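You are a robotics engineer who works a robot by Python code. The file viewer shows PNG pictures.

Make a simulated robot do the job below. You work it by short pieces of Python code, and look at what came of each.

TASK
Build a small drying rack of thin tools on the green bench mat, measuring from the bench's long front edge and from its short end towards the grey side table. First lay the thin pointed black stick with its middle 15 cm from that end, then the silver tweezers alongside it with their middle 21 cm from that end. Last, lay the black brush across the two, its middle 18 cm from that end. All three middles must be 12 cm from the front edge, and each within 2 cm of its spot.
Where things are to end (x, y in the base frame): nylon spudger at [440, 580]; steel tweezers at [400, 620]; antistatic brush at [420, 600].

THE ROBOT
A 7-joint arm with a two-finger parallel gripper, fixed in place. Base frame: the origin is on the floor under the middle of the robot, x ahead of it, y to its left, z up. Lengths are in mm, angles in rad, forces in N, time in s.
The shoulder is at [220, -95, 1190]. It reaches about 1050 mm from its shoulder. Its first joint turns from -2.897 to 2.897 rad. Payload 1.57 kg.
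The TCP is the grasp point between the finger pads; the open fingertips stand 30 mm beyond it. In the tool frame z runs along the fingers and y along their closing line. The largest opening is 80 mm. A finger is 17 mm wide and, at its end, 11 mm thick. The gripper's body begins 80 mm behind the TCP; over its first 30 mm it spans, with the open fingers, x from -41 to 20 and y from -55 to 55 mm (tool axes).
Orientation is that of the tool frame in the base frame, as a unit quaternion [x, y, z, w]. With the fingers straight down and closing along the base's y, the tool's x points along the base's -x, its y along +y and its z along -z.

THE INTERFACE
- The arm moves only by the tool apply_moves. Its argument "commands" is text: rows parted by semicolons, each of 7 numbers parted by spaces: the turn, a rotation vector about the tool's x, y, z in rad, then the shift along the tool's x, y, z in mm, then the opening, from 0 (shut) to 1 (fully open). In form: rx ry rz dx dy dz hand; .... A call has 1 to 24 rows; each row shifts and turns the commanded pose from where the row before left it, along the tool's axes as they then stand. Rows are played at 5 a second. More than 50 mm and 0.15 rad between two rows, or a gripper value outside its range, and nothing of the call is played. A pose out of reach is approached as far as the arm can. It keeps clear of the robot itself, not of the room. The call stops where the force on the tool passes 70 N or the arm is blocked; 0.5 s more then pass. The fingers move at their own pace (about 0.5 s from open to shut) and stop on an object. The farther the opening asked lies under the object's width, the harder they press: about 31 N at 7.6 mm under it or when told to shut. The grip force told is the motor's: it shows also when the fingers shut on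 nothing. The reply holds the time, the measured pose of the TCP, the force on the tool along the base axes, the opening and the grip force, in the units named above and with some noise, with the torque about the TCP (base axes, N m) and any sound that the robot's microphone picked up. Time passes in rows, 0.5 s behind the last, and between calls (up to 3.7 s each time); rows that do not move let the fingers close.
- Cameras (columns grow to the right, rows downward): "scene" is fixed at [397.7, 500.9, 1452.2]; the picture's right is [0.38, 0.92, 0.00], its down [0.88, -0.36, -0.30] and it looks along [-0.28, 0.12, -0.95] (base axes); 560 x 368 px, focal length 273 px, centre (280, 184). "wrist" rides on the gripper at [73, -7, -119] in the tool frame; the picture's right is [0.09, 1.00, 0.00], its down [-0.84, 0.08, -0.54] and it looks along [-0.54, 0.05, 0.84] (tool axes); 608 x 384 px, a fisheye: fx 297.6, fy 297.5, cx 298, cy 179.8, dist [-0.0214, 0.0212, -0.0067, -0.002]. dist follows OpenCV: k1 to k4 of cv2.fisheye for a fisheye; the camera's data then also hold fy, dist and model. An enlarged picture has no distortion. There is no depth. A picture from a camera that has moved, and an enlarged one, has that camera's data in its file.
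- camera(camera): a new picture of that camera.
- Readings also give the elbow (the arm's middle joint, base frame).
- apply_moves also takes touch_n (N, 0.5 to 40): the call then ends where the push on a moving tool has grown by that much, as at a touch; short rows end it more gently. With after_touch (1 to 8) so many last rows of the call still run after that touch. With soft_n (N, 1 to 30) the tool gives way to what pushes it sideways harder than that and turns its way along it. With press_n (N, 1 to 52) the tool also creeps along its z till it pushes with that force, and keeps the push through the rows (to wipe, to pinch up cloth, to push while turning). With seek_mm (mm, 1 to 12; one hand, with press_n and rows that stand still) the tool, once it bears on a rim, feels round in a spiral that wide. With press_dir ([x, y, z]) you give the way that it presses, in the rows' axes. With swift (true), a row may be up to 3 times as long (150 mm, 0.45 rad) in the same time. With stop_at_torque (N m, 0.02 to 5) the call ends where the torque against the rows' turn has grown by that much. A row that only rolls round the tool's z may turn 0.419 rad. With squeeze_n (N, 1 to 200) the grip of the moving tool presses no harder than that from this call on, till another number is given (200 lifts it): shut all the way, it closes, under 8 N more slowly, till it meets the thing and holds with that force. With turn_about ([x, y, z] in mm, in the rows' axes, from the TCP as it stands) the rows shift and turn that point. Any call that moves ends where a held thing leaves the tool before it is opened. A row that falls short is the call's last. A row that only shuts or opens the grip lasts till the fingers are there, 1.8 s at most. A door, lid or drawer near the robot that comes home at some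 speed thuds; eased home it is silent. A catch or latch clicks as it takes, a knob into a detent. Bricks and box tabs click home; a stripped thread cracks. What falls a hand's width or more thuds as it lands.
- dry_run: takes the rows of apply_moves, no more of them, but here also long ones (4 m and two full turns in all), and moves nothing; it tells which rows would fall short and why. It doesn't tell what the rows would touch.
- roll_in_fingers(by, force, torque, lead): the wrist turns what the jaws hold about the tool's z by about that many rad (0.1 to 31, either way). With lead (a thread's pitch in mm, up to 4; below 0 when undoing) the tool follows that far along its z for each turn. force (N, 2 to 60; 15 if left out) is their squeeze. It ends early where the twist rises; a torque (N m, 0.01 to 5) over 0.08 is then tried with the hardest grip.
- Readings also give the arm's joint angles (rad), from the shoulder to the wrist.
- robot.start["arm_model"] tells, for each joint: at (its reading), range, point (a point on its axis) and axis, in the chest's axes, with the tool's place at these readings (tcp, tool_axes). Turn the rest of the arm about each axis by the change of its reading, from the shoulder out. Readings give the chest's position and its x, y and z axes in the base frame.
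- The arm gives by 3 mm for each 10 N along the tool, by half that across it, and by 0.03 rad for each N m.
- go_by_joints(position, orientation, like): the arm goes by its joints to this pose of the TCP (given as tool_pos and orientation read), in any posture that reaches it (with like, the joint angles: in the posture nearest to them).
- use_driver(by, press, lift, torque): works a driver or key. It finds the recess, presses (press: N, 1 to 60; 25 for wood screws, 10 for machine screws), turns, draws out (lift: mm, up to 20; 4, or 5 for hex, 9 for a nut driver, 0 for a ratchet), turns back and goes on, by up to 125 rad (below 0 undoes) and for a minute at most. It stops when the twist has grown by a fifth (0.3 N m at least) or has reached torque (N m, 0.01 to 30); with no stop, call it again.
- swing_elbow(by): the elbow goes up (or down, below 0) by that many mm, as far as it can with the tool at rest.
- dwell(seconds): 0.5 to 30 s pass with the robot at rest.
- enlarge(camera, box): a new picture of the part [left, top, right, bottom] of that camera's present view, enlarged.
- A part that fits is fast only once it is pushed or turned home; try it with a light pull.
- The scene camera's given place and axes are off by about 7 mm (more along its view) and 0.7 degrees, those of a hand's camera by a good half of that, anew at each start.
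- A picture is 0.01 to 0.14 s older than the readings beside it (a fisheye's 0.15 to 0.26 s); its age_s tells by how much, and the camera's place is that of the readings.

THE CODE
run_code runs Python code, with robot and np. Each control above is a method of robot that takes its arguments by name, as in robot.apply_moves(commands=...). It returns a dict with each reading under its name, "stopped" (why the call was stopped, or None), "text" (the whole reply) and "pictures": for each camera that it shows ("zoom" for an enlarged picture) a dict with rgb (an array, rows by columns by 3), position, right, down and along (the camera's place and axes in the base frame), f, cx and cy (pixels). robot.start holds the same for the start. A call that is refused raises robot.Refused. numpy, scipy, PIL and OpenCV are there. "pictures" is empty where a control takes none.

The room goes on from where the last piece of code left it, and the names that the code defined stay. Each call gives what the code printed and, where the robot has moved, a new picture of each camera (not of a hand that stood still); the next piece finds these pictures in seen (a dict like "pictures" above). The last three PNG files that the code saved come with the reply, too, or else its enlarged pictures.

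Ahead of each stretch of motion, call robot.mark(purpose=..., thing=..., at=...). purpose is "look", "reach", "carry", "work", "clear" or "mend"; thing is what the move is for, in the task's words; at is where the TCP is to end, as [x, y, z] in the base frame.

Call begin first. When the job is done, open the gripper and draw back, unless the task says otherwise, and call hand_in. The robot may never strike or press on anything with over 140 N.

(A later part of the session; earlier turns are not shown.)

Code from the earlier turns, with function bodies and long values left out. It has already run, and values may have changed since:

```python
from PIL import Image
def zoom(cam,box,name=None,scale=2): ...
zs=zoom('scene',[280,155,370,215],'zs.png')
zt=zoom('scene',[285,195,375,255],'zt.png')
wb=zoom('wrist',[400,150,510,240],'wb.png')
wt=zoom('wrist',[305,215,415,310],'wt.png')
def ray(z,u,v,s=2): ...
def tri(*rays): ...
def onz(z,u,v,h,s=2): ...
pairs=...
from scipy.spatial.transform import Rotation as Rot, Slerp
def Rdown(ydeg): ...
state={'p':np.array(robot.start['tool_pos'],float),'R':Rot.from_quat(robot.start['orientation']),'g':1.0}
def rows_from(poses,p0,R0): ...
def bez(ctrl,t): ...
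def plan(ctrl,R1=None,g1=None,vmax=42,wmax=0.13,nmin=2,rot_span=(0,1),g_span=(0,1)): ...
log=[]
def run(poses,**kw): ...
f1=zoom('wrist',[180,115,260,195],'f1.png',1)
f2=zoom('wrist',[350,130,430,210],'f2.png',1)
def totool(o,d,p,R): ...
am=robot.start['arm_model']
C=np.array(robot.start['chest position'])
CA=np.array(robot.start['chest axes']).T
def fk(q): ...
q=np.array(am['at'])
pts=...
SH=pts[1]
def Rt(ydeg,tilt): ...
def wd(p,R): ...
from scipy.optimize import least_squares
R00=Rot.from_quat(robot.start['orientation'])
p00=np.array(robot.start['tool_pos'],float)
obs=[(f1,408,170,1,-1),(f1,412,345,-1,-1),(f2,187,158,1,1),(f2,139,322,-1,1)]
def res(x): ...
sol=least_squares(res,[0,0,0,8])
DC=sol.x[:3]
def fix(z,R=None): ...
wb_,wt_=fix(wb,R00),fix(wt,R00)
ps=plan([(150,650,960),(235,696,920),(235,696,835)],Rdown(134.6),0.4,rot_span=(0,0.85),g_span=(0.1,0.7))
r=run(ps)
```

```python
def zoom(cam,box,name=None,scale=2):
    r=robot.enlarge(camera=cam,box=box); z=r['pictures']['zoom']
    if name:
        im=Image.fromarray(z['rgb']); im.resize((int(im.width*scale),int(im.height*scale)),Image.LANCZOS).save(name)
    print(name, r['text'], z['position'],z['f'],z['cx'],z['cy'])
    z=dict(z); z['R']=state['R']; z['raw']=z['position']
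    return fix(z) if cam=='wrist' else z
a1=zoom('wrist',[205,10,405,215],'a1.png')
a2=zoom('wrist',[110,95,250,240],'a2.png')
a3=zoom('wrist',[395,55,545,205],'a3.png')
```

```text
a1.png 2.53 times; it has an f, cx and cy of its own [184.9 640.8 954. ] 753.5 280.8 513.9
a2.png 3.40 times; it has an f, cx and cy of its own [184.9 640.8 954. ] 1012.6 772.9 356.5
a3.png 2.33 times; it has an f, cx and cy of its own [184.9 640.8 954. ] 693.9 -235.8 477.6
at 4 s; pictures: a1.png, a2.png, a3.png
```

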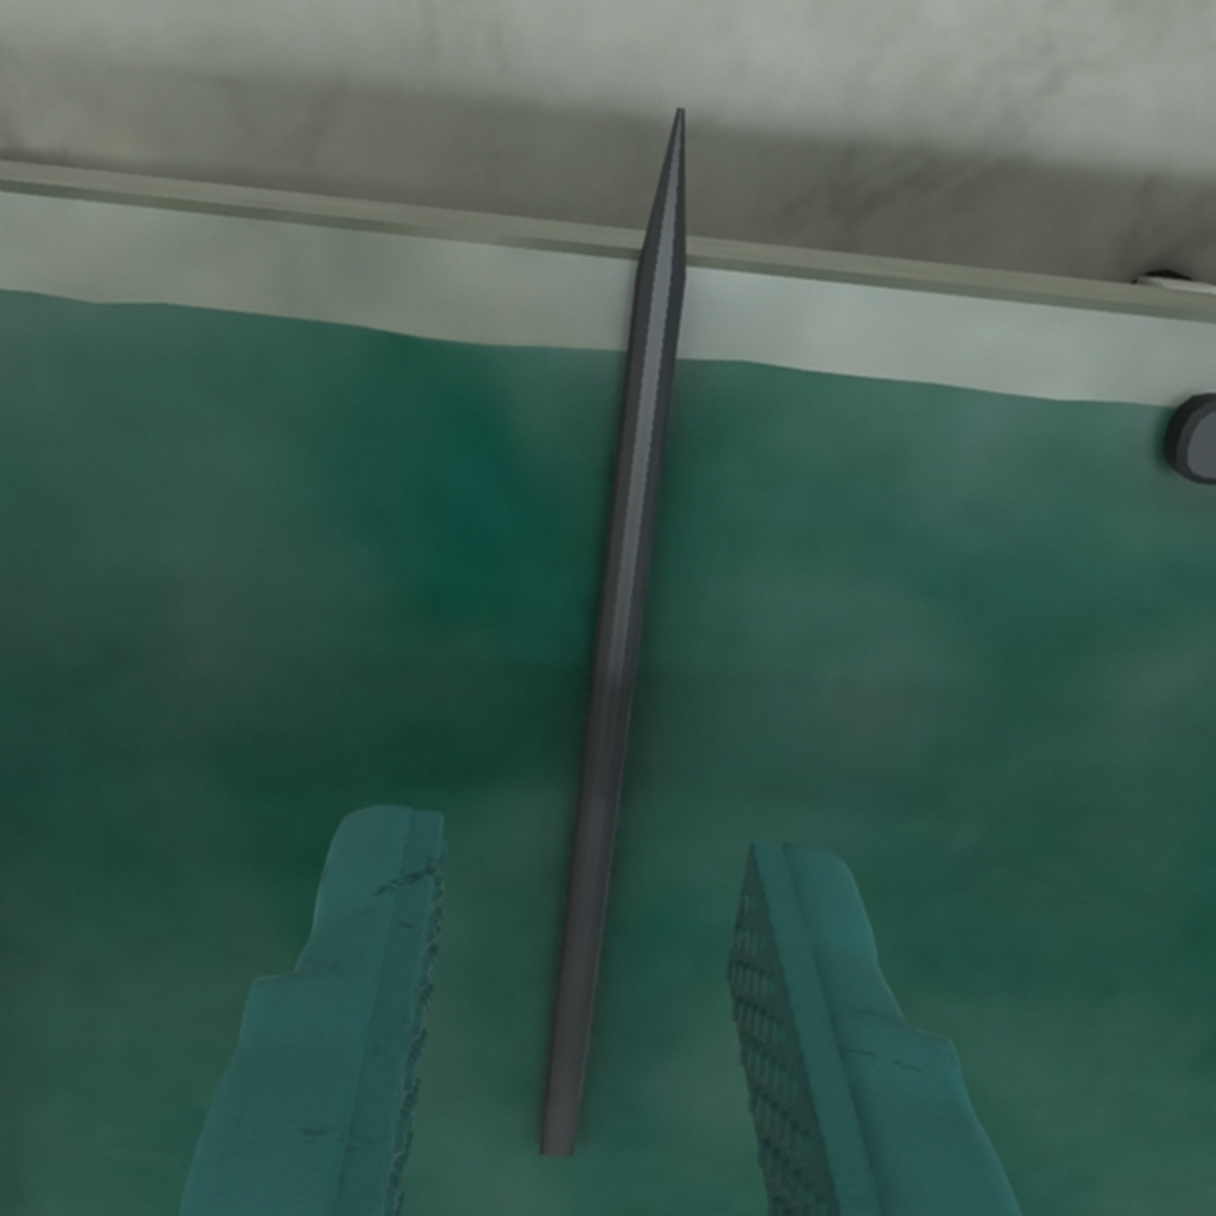

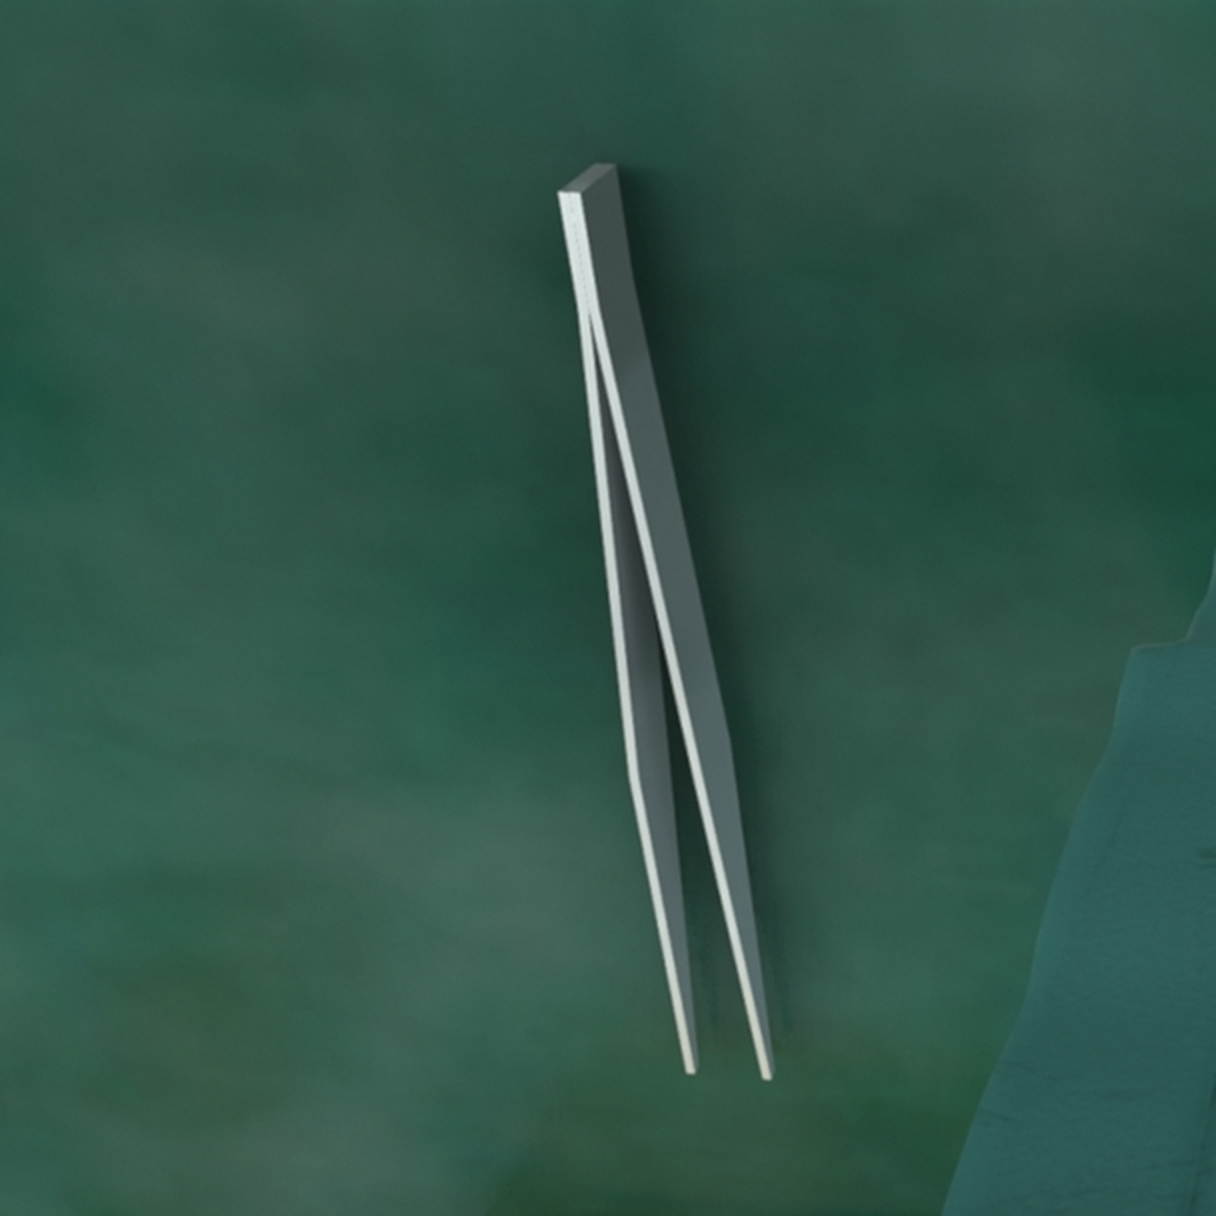

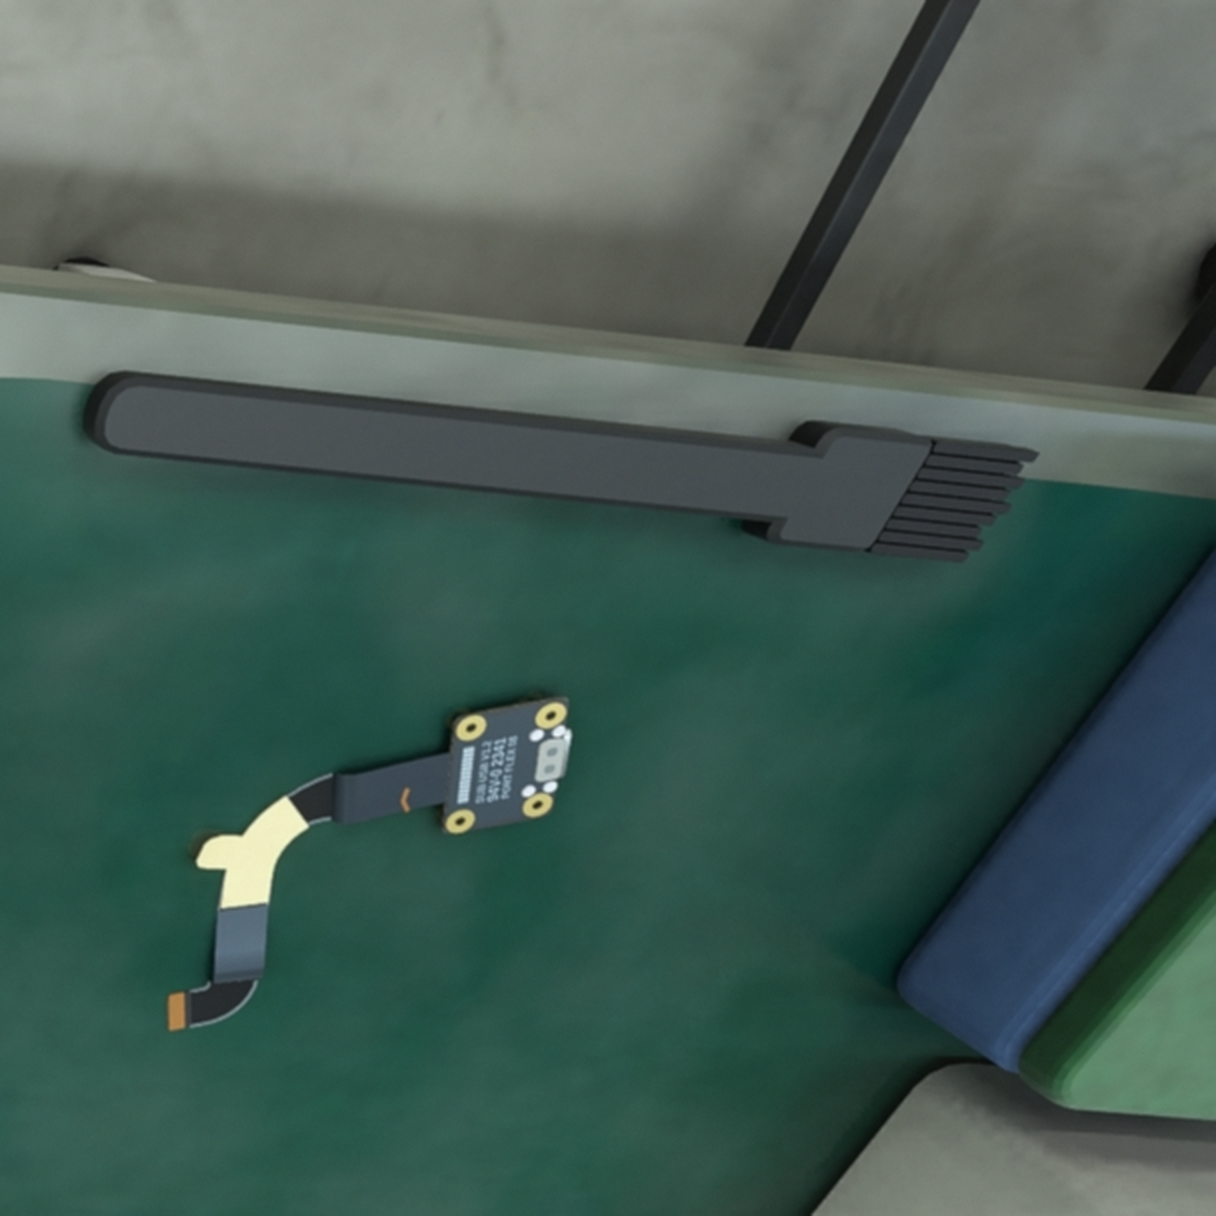

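```python
third={'hole1':(a3,551,715),'hole2':(a3,538,805),'hole3':(a3,471,727),'hole4':(a3,460,821),'orange':(a3,177,1011),'stip':(a1,681,109),'send':(a1,557,1155),'tw_heel':(a2,569,193),'tw_t1':(a2,767,1078),'tw_t2':(a2,691,1073)}
for k,(a,b) in pairs.items():
    w0=ray(wb_ if b[0] is wb else wt_,*b[1:]); w1=ray(*third[k])
    print(k,'all',tri(ray(*a),w0,w1),'ww',tri(w0,w1))
pm=np.array(r['tool_pos']);Rm=Rot.from_quat(r['orientation'])
for u,v in((443,815),(753,843),(728,972)):
    o,d=totool(*ray(a1,u,v),pm,Rm);print(o+d*(30-o[2])/d[2])
for h in (751,753):
    A,B=onz(a1,681,109,h),onz(a1,557,1155,h);print(A,B,(A+B)/2,np.linalg.norm(A-B),np.degrees(np.arctan2(*(B-A)[1::-1])))
print(np.linalg.norm(onz(a1,610,540,753)-onz(a1,654,544,753)))
```

```text
hole1 all (array([121.14, 797.4 , 753.02]), [1.8, 0.6, 2.0]) ww (array([120.32, 797.32, 754.1 ]), [1.1, 1.1])
hole2 all (array([127.92, 811.74, 753.07]), [1.7, 0.6, 1.9]) ww (array([127.04, 811.44, 754.28]), [1.0, 1.0])
hole3 all (array([130.98, 792.17, 752.31]), [1.6, 0.6, 1.9]) ww (array([130.18, 792.02, 753.42]), [1.1, 1.1])
hole4 all (array([138.19, 807.2 , 752.35]), [1.7, 0.5, 1.9]) ww (array([137.33, 807.  , 753.52]), [1.0, 1.0])
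orange all (array([189.81, 814.62, 749.87]), [1.8, 0.5, 2.1]) ww (array([188.48, 813.77, 751.77]), [1.0, 1.0])
stip all (array([180.07, 645.54, 750.36]), [1.0, 1.1, 2.0]) ww (array([179.24, 645.58, 751.83]), [1.4, 1.4])
send all (array([286.07, 749.89, 751.32]), [1.3, 0.9, 2.2]) ww (array([283.81, 748.89, 754.01]), [1.4, 1.4])
tw_heel all (array([302.28, 621.28, 755.88]), [0.5, 1.1, 1.5]) ww (array([302.21, 621.52, 756.04]), [1.3, 1.3])
tw_t1 all (array([383.38, 708.63, 752.6 ]), [0.9, 0.9, 1.9]) ww (array([383.67, 709.21, 752.45]), [1.4, 1.4])
tw_t2 all (array([390.24, 701.55, 752.57]), [1.0, 1.0, 2.0]) ww (array([392.02, 702.65, 751.24]), [1.4, 1.4])
[  8.2  -17.67  30.  ]
[ 8.01 15.49 30.  ]
[-8.13 15.27 30.  ]
[178.79 646.98 751.  ] [285.5  752.25 751.  ] [232.14 699.62 751.  ] 149.89569629210126 44.613785788631134
[178.87 646.86 753.  ] [284.52 751.08 753.  ] [231.69 698.97 753.  ] 148.40263152249668 44.61378578863114
5.7471951123342135
at 4 s; pictures: none, as the robot has not moved
```

```python
robot.mark(purpose='reach',thing='thin pointed black stick',at=[234,699,780])
R=state['R']
ps=plan([(234,699.3,815),(234,699.3,785)],None,0.3,vmax=12)
r=run(ps)
ps=[(np.array([234,699.3,785-1.0*i]),R,0.3) for i in range(1,12)]
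r=run(ps,touch_n=3)
b1=zoom('wrist',[255,100,355,200],'b1.png',1.5)
```

```text
6 rows; aim [234.  699.3 785. ] 
 t: 5.1
tool_pos: [233.8, 699.8, 786.3]
orientation: [-0.382, 0.924, 0.001, 0.0]
force: [0.8, 0.7, 0.6]
torque: [0.02, 0.0, -0.03]
grip_width: 25.1
gripper_force: 0.0
joint angles: [-1.538, 1.548, 0.066, 0.517, -0.424, 1.265, 0.442]
elbow: [232.8, 341.8, 1155.7]
joints allow a turn about the tool's z of: [2.793, -3.491]
chest position: [220.9, 0.8, 1190.0]
chest axes: [[1.0, 0.0, -0.0006], [0.0, 1.0, -0.0013], [0.0006, 0.0013, 1.0]]
rot err deg [0.11 0.04 0.32]
11 rows; aim [234.  699.3 774. ] 
 t: 7.5
tool_pos: [232.4, 699.9, 779.1]
orientation: [-0.382, 0.924, 0.001, 0.0]
force: [-0.4, -0.2, 1.7]
torque: [-0.04, -0.05, -0.02]
grip_width: 25.1
gripper_force: 0.0
joint angles: [-1.539, 1.562, 0.066, 0.503, -0.424, 1.267, 0.442]
elbow: [232.6, 338.7, 1152.7]
joints allow a turn about the tool's z of: [2.793, -3.491]
chest position: [220.8, 0.8, 1190.0]
chest axes: [[1.0, 0.0, -0.0006], [0.0, 1.0, -0.0012], [0.0006, 0.0012, 1.0]]
stopped in row 8: the force on the tool changed by as much as was asked; the commanded pose now lies on the row's line, as far along as the tool got
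rot err deg [0.11 0.04 0.32]
b1.png 5.86 times; it has an f, cx and cy of its own [185.9 643.4 897.2] 1744.7 260.2 487.0
at 7 s; pictures: scene, wrist, b1.png
```

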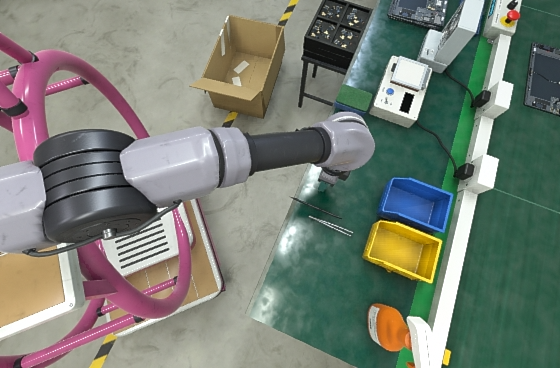

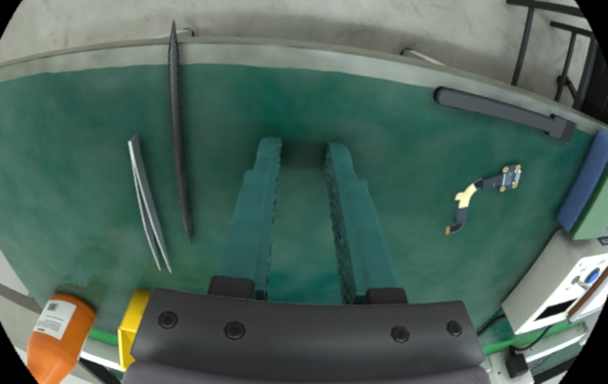

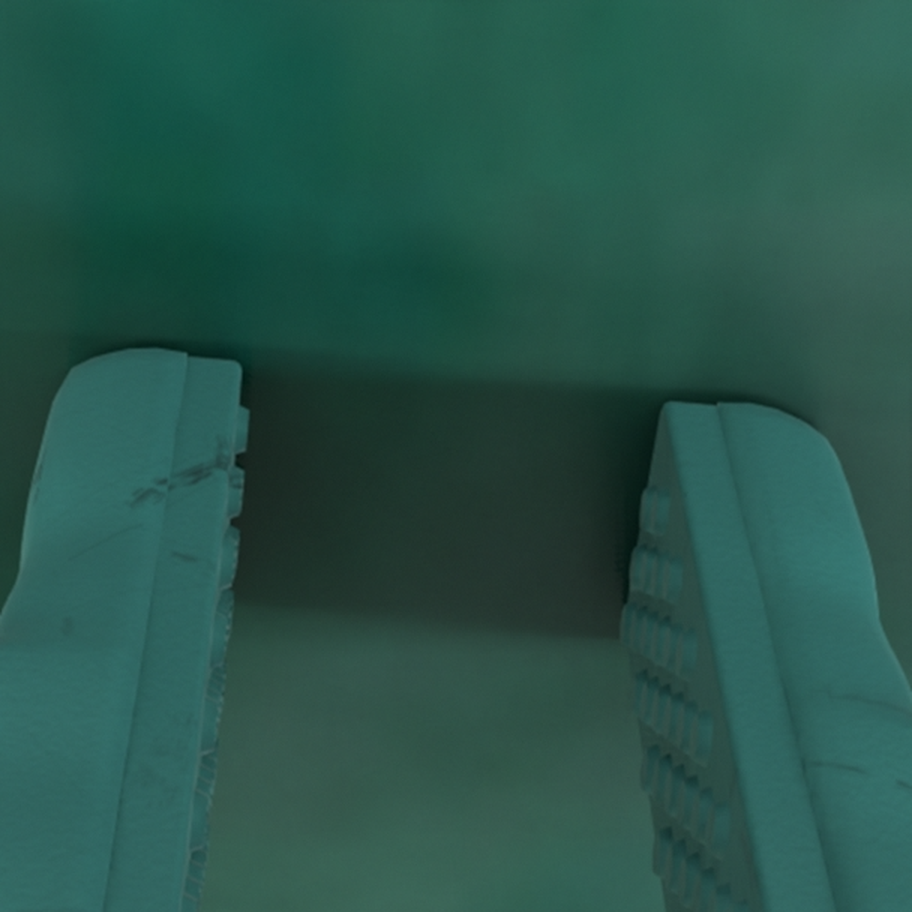

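```python
state['p']=np.array([234,699.3,779.0]); state['R']=R
c0=robot.camera(camera='wrist'); print(c0['text'])
b2=zoom('wrist',[70,10,290,280],'b2.png')
b3=zoom('scene',[275,180,365,245],'b3.png')
Image.fromarray(np.vstack([log[-2]['pictures']['wrist']['rgb'],c0['pictures']['wrist']['rgb']])).save('prev.png') if 'wrist' in log[-2]['pictures'] else print(log[-2]['pictures'].keys())
```

```text
taken
b2.png 1.56 times; it has an f, cx and cy of its own [185.9 643.4 897.2] 463.7 577.5 398.4
b3.png 5.66 times; it has an f, cx and cy of its own [ 397.7  500.9 1452.2] 1545.0 53.5 22.6
dict_keys([])
at 7 s; pictures: b2.png, b3.png
```

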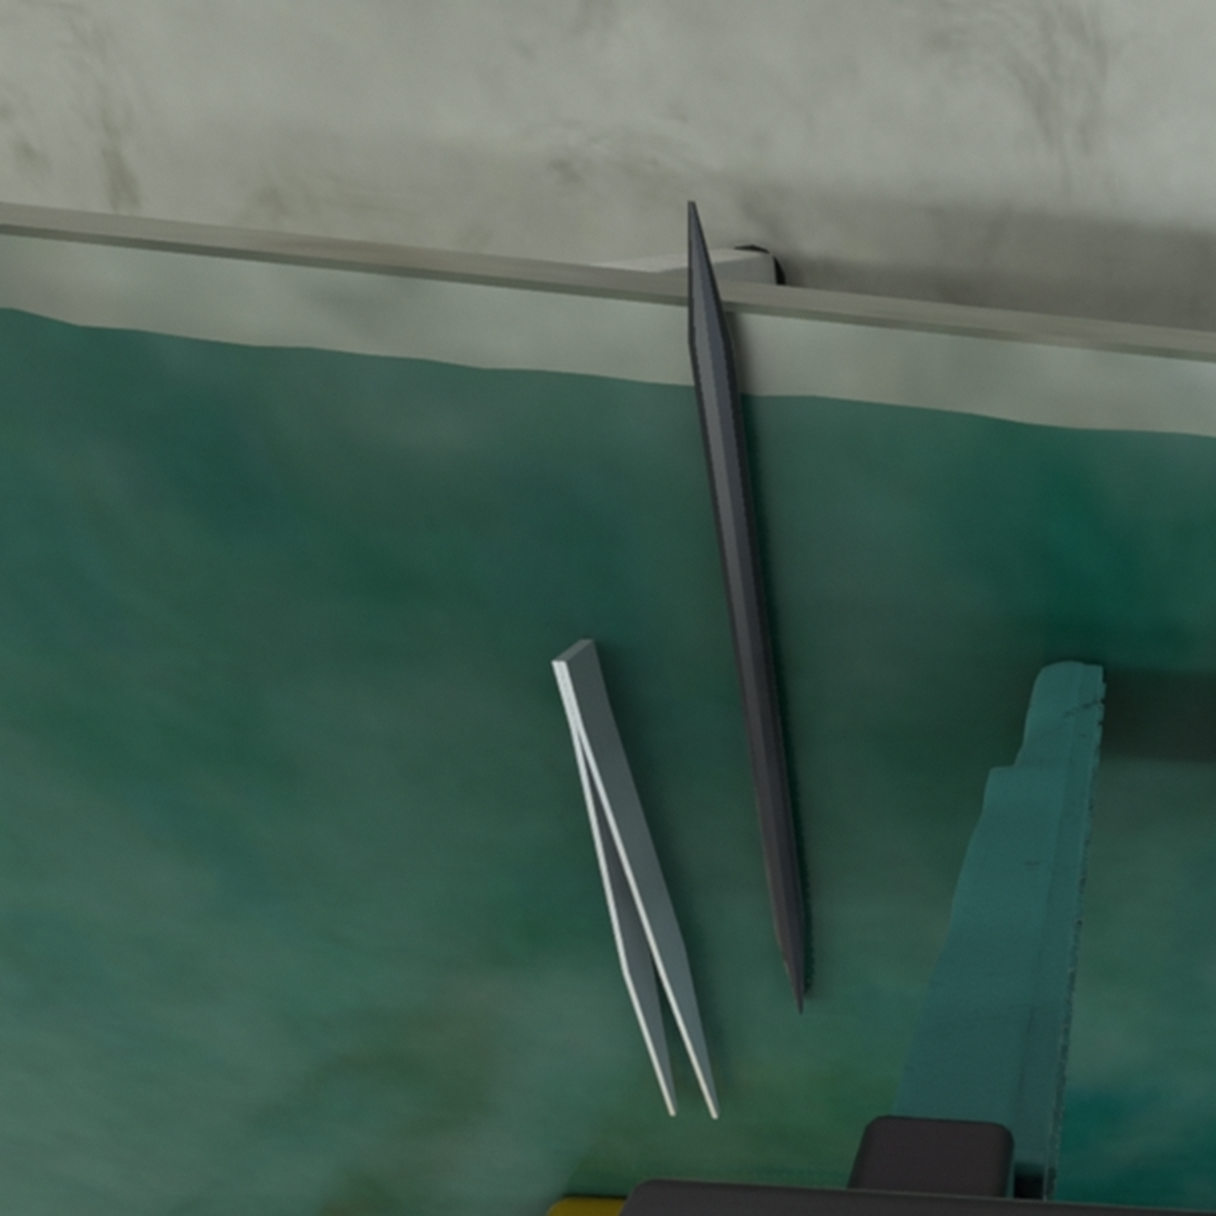

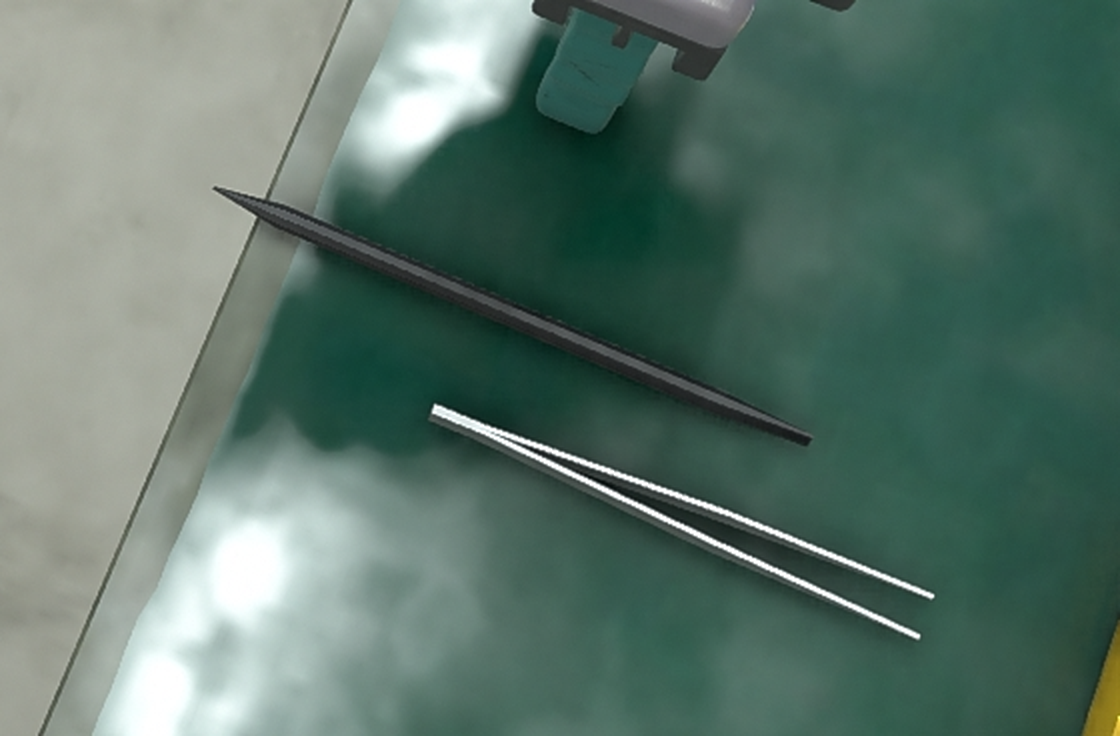

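```python
H=749
def seg(A,B): print(A,B,'mid',(A+B)/2,'len',round(np.linalg.norm(A-B),1),'ang',round(np.degrees(np.arctan2(*(B-A)[1::-1])),2))
seg(onz(b2,692,202,752),onz(b2,801,1005,752))
seg(onz(b3,214,188,752),onz(b3,810,441,752))
seg(onz(zs,235,216,752),onz(zs,868,467,752))
print(tri(ray(b2,692,202),ray(b3,214,188)))
print('tw'); seg(onz(b2,559,661,758),(onz(b2,673,1114,754)+onz(b2,715,1117,754))/2)
seg(onz(b3,434,409,758),(onz(b3,934,597,754)+onz(b3,920,637,754))/2)
seg(onz(zt,301,259,758),(onz(zt,842,462,754)+onz(zt,826,506,754))/2)
print('fingers',onz(b1,241,362,749),onz(b1,667,403,749),onz(b1,622,636,749))
print((onz(b1,241,362,749)+onz(b1,622,636,749))/2)
```

```text
[233.71 599.22 752.  ] [338.37 699.94 752.  ] mid [286.04 649.58 752.  ] len 145.3 ang 43.9
[234.31 595.26 752.  ] [341.21 697.79 752.  ] mid [287.76 646.53 752.  ] len 148.1 ang 43.8
[181.39 644.57 752.  ] [286.91 748.48 752.  ] mid [234.15 696.52 752.  ] len 148.1 ang 44.56
(array([234.2 , 596.96, 747.9 ]), [1.4, 1.4])
tw
[300.54 623.93 758.  ] [383.5  705.67 754.  ] mid [342.02 664.8  756.  ] len 116.5 ang 44.58
[302.55 620.38 758.  ] [387.05 703.79 754.  ] mid [344.8  662.09 756.  ] len 118.8 ang 44.63
[302.56 620.42 758.  ] [386.91 703.66 754.  ] mid [344.73 662.04 756.  ] len 118.6 ang 44.62
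fingers [236.5  676.69 749.  ] [223.14 690.46 749.  ] [232.08 698.27 749.  ]
[234.29 687.48 749.  ]
at 7 s; pictures: none, as the robot has not moved
```

```python
print((onz(b1,241,362,749,1.5)+onz(b1,622,636,749,1.5))/2)
robot.mark(purpose='reach',thing='thin pointed black stick',at=[287.6,649.3,780])
ps=plan([(234,699.3,822),(287.6,649.3,828),(287.6,649.3,795)],Rdown(133.7),0.25,vmax=22)
r=run(ps)
c1=zoom('wrist',[205,10,405,245],'c1.png',2)
```

```text
[234.64 698.56 749.  ]
7 rows; aim [287.6 649.3 795. ] 
 t: 9.4
tool_pos: [286.4, 649.8, 795.8]
orientation: [-0.373, 0.928, 0.001, -0.001]
force: [0.1, -0.6, 0.5]
torque: [-0.01, -0.01, 0.01]
grip_width: 19.0
gripper_force: 0.0
joint angles: [-1.443, 1.34, 0.084, 0.963, -0.365, 0.977, 0.508]
elbow: [270.9, 333.9, 1249.3]
joints allow a turn about the tool's z of: [3.142, -3.665]
chest position: [220.9, 0.7, 1190.0]
chest axes: [[1.0, -0.0001, -0.0007], [0.0001, 1.0, -0.0012], [0.0007, 0.0012, 1.0]]
rot err deg [0.06 0.15 0.09]
c1.png 2.23 times; it has an f, cx and cy of its own [238.  594.2 914.4] 663.5 283.5 452.5
at 9 s; pictures: scene, wrist, c1.png
```

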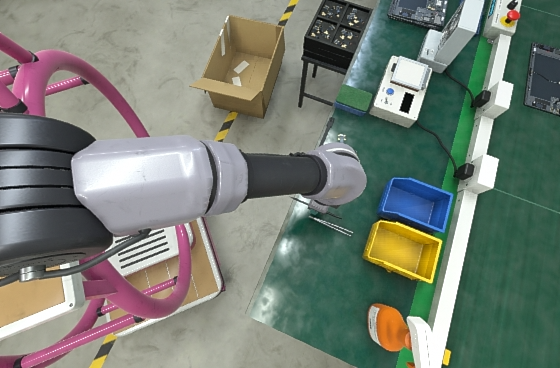

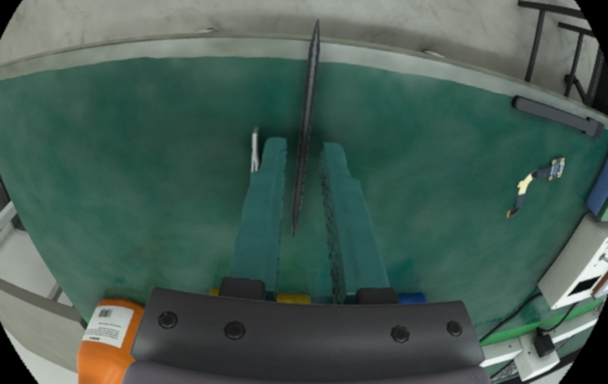

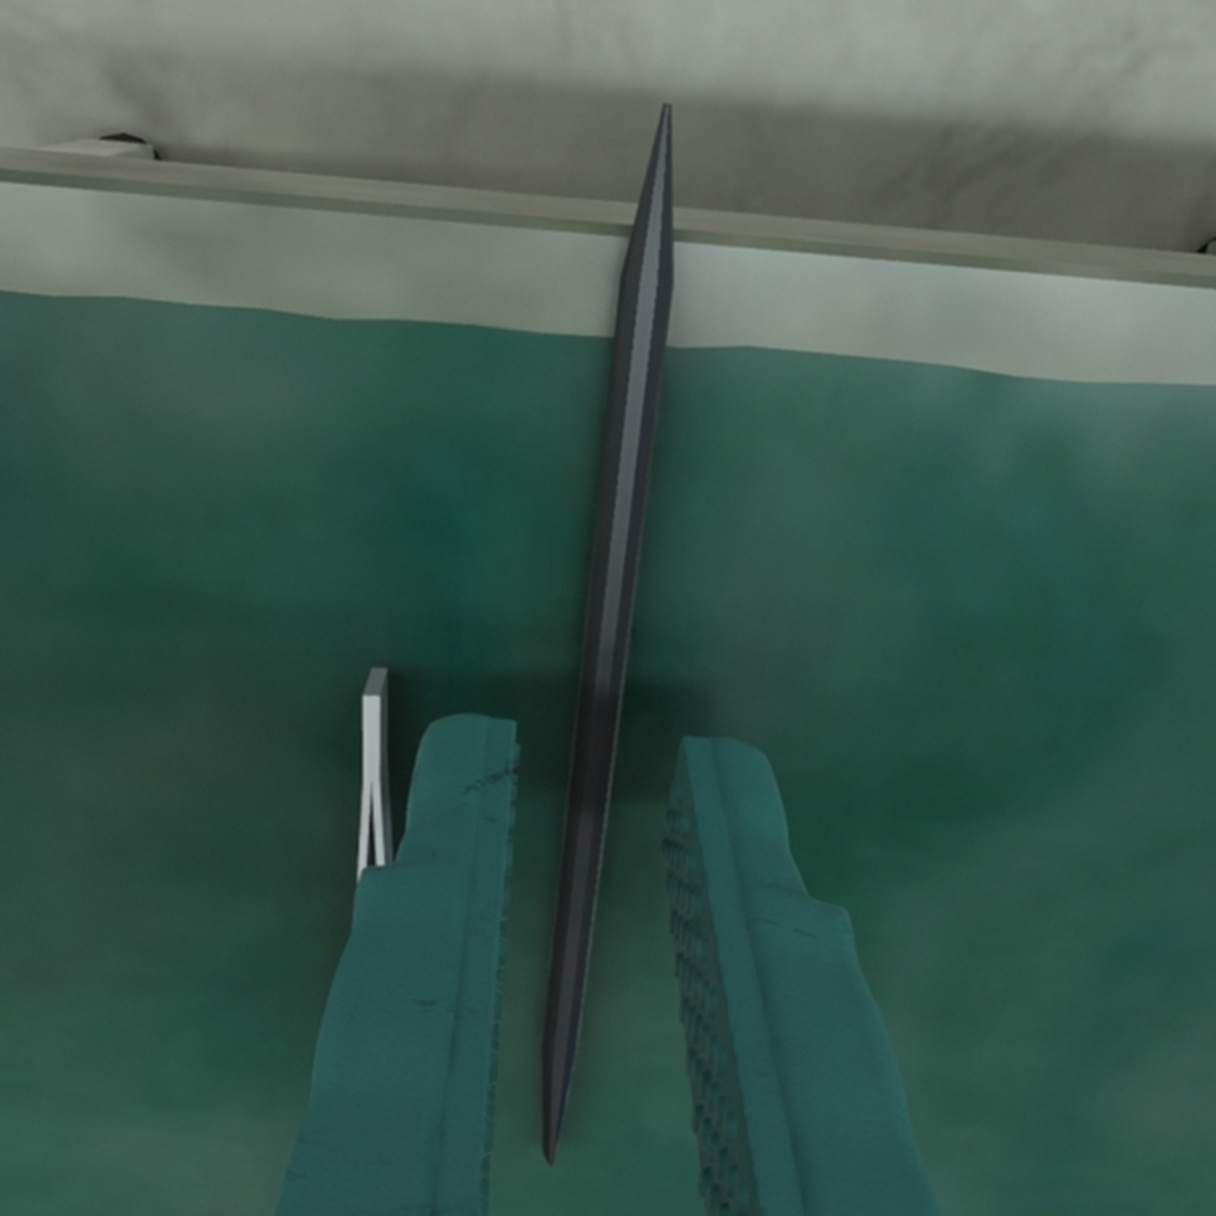

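```python
seg(onz(c1,667,104,752),onz(c1,550,1158,752))
zf=r['tool_pos'][2]-30
print('finger mid',(onz(c1,516,722,zf)+onz(c1,665,850,zf))/2)
ps=plan([(287.6,649.3,779.6)],None,0.25,vmax=4.5)
r=run(ps,touch_n=4)
r=run([(state['p'],state['R'],0.0)],squeeze_n=12)
c2=zoom('wrist',[205,10,405,255],'c2.png',1.5)
```

```text
[234.78 598.96 752.  ] [341.59 701.94 752.  ] mid [288.19 650.45 752.  ] len 148.4 ang 43.95
finger mid [287.64 648.84 765.8 ]
5 rows; aim [287.6 649.3 779.6] 
 t: 10.7
tool_pos: [285.5, 649.8, 780.2]
orientation: [-0.373, 0.928, 0.001, -0.001]
force: [-0.4, -1.0, -1.3]
torque: [-0.02, -0.01, 0.03]
grip_width: 19.0
gripper_force: 0.1
joint angles: [-1.445, 1.374, 0.084, 0.935, -0.365, 0.972, 0.51]
elbow: [270.5, 336.7, 1236.0]
joints allow a turn about the tool's z of: [3.142, -3.665]
chest position: [220.9, 0.7, 1190.0]
chest axes: [[1.0, 0.0, -0.0007], [0.0, 1.0, -0.0012], [0.0007, 0.0012, 1.0]]
rot err deg [0.06 0.15 0.09]
1 rows; aim [287.6 649.3 779.6] 
 t: 12.8
tool_pos: [285.9, 649.4, 780.6]
orientation: [-0.374, 0.928, -0.001, 0.0]
force: [0.7, 0.5, 0.4]
mean force: [-0.14, -0.12, 0.67]
torque: [-0.05, 0.01, -0.01]
grip_width: 4.8
gripper_force: 13.3
joint angles: [-1.447, 1.375, 0.08, 0.932, -0.367, 0.979, 0.51]
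elbow: [268.6, 337.8, 1234.6]
joints allow a turn about the tool's z of: [3.142, -3.665]
chest position: [220.9, 0.7, 1190.0]
chest axes: [[1.0, 0.0, -0.0006], [0.0, 1.0, -0.0012], [0.0006, 0.0012, 1.0]]
rot err deg [-0.11 -0.04  0.2 ]
c2.png 2.14 times; it has an f, cx and cy of its own [238.4 594.9 899. ] 637.4 284.3 434.7
at 13 s; pictures: scene, wrist, c2.png
```

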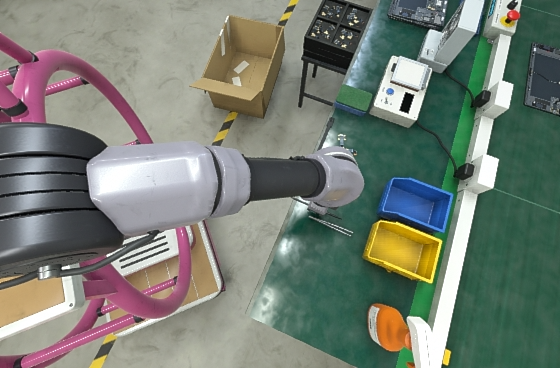

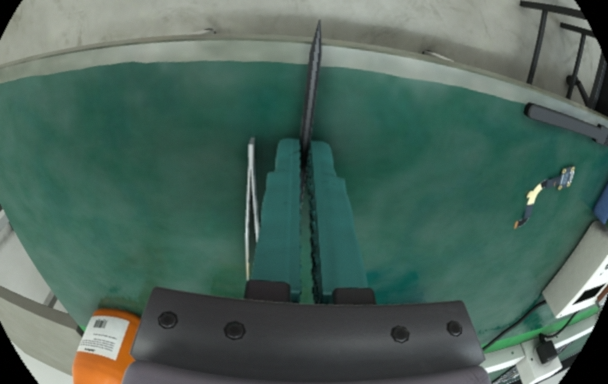

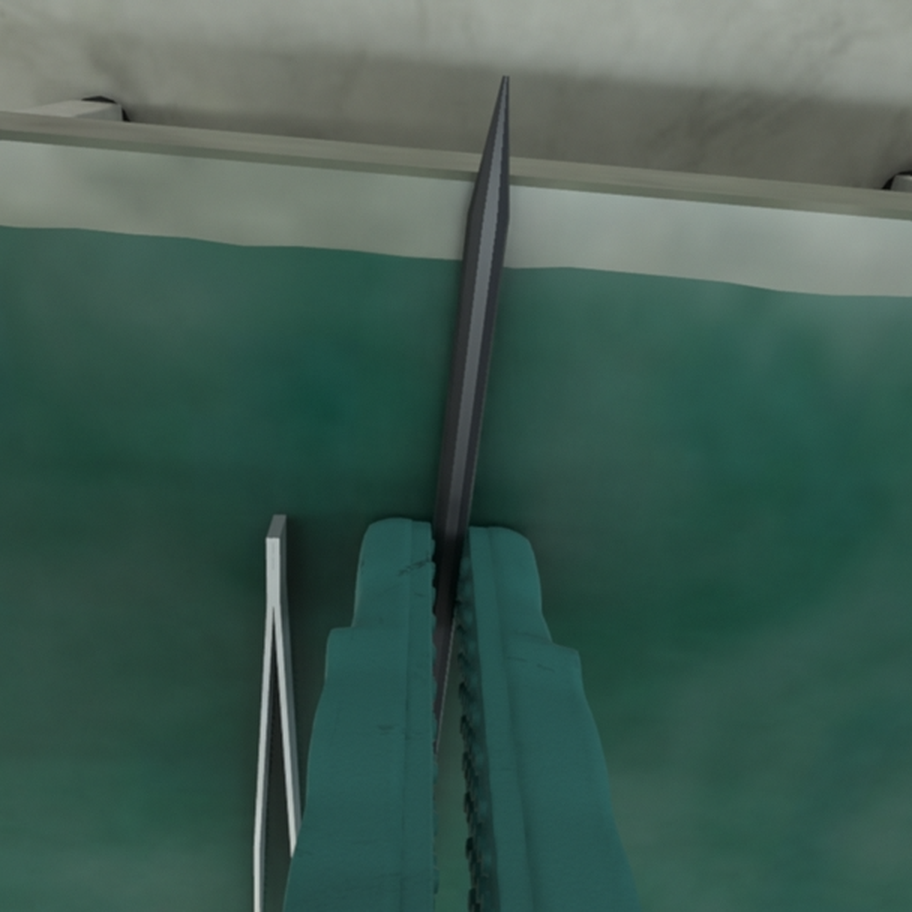

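```python
robot.mark(purpose='carry',thing='thin pointed black stick',at=[439,581,780])
ps=plan([(287.6,649.3,850),(439,581,850),(439,581,785)],Rdown(134.6),0.0,vmax=26)
r=run(ps)
if not r['stopped'] and r['grip_width']>3:
    ps=[(np.array([439,581,z]),state['R'],0.0) for z in (783.2,781.7,780.5,779.5)]
    r=run(ps,touch_n=3)
c3=zoom('wrist',[205,10,405,255],'c3.png',1.5)
```

```text
12 rows; aim [439. 581. 785.] 
 t: 15.4
tool_pos: [438.0, 581.6, 786.2]
orientation: [-0.382, 0.924, -0.001, -0.002]
force: [-0.5, 0.2, 0.5]
torque: [0.01, 0.0, 0.01]
grip_width: 4.8
gripper_force: 13.1
joint angles: [-1.208, 1.281, 0.096, 1.148, -0.358, 0.838, 0.339]
elbow: [368.1, 306.0, 1276.3]
joints allow a turn about the tool's z of: [3.491, -3.665]
chest position: [221.1, 0.6, 1189.9]
chest axes: [[1.0, -0.0001, -0.0008], [0.0001, 1.0, -0.0011], [0.0008, 0.0011, 1.0]]
rot err deg [-0.19  0.17  0.32]
4 rows; aim [439.  581.  779.5] 
 t: 16.5
tool_pos: [438.5, 581.3, 780.0]
orientation: [-0.382, 0.924, -0.001, -0.001]
force: [0.5, 0.2, 1.3]
torque: [0.0, -0.05, -0.05]
grip_width: 4.8
gripper_force: 13.4
joint angles: [-1.208, 1.29, 0.096, 1.143, -0.358, 0.833, 0.34]
elbow: [371.7, 307.4, 1272.5]
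joints allow a turn about the tool's z of: [3.491, -3.665]
chest position: [221.1, 0.5, 1189.9]
chest axes: [[1.0, 0.0, -0.0008], [0.0, 1.0, -0.001], [0.0008, 0.001, 1.0]]
rot err deg [-0.15  0.06  0.32]
c3.png 2.14 times; it has an f, cx and cy of its own [392.6 525.4 898.4] 637.4 284.3 434.7
at 16 s; pictures: scene, wrist, c3.png
```

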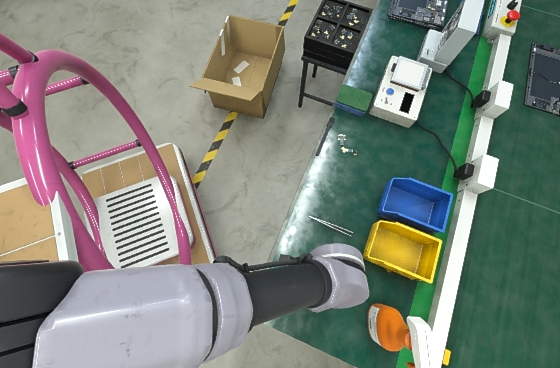

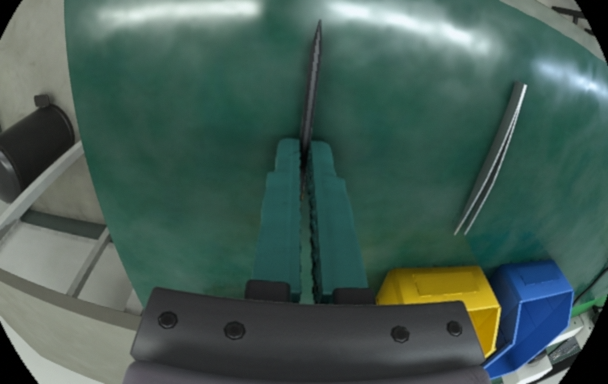

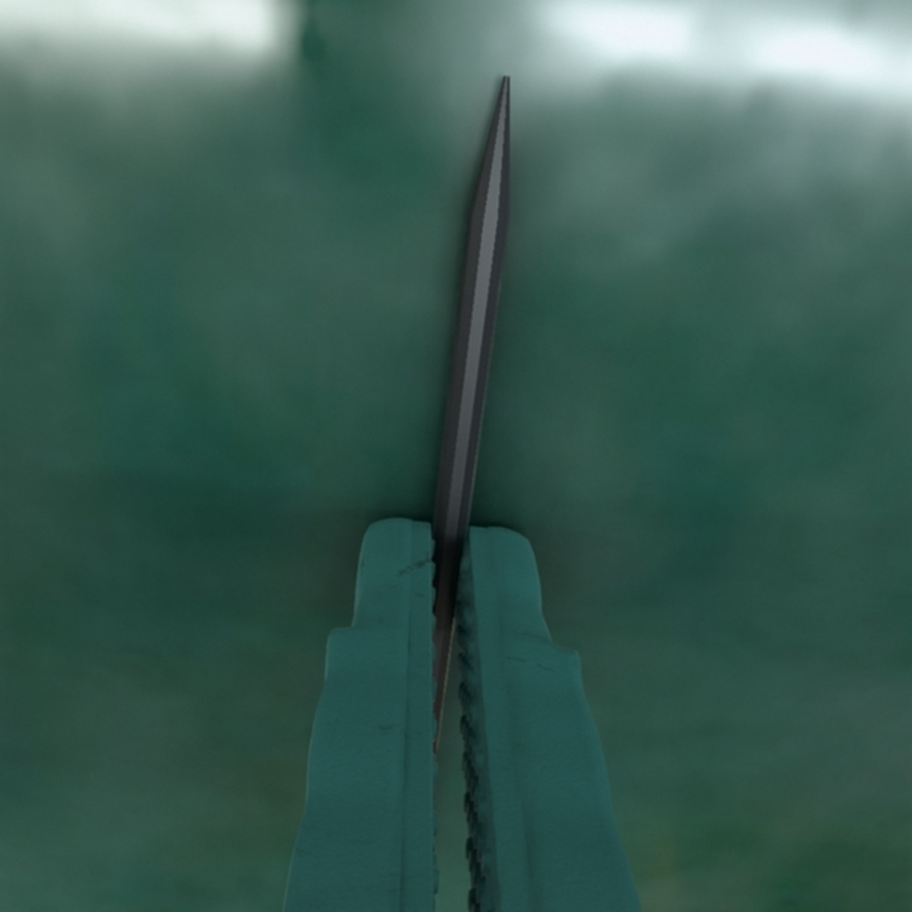

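```python
robot.mark(purpose='clear',thing='thin pointed black stick',at=[439,581,780])
r=run([(state['p'],state['R'],0.3)])
robot.mark(purpose='reach',thing='silver tweezers',at=[342,663,780])
ps=plan([(439,581,845),(342,662.8,845),(342,662.8,799)],Rdown(134.5),0.33,vmax=30,g_span=(0.1,0.15))
r=run(ps)
d1=zoom('wrist',[205,30,405,245],'d1.png',2)
d2=zoom('scene',[270,210,390,300],'d2.png',2)
```

```text
1 rows; aim [439.  581.  779.5] 
 t: 17.2
tool_pos: [438.7, 581.2, 779.5]
orientation: [-0.381, 0.925, 0.0, -0.002]
force: [-0.3, -0.2, 0.4]
mean force: [-0.43, -0.47, 0.15]
torque: [-0.01, 0.0, -0.02]
grip_width: 23.9
gripper_force: 0.0
joint angles: [-1.208, 1.292, 0.096, 1.141, -0.358, 0.834, 0.339]
elbow: [370.5, 307.9, 1272.3]
joints allow a turn about the tool's z of: [3.491, -3.665]
chest position: [221.1, 0.6, 1189.9]
chest axes: [[1.0, 0.0, -0.0008], [0.0, 1.0, -0.0011], [0.0008, 0.0011, 1.0]]
rot err deg [-0.09  0.21  0.17]
9 rows; aim [342.  662.8 799. ] 
 t: 19.6
tool_pos: [341.4, 664.9, 801.2]
orientation: [-0.381, 0.925, -0.001, -0.002]
force: [-0.1, 0.1, -0.5]
torque: [-0.02, 0.0, -0.01]
grip_width: 27.2
gripper_force: 0.1
joint angles: [-1.382, 1.401, 0.079, 0.812, -0.391, 1.094, 0.374]
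elbow: [300.7, 335.4, 1223.6]
joints allow a turn about the tool's z of: [3.142, -3.491]
chest position: [221.0, 0.8, 1190.0]
chest axes: [[1.0, 0.0001, -0.0007], [-0.0001, 1.0, -0.0012], [0.0007, 0.0012, 1.0]]
rot err deg [-0.19  0.17  0.27]
d1.png 2.50 times; it has an f, cx and cy of its own [295.3 607.8 918.4] 743.7 281.7 433.7
d2.png 4.09 times; it has an f, cx and cy of its own [ 397.7  500.9 1452.2] 1115.8 75.6 -106.3
at 20 s; pictures: scene, wrist, d1.png, d2.png
```

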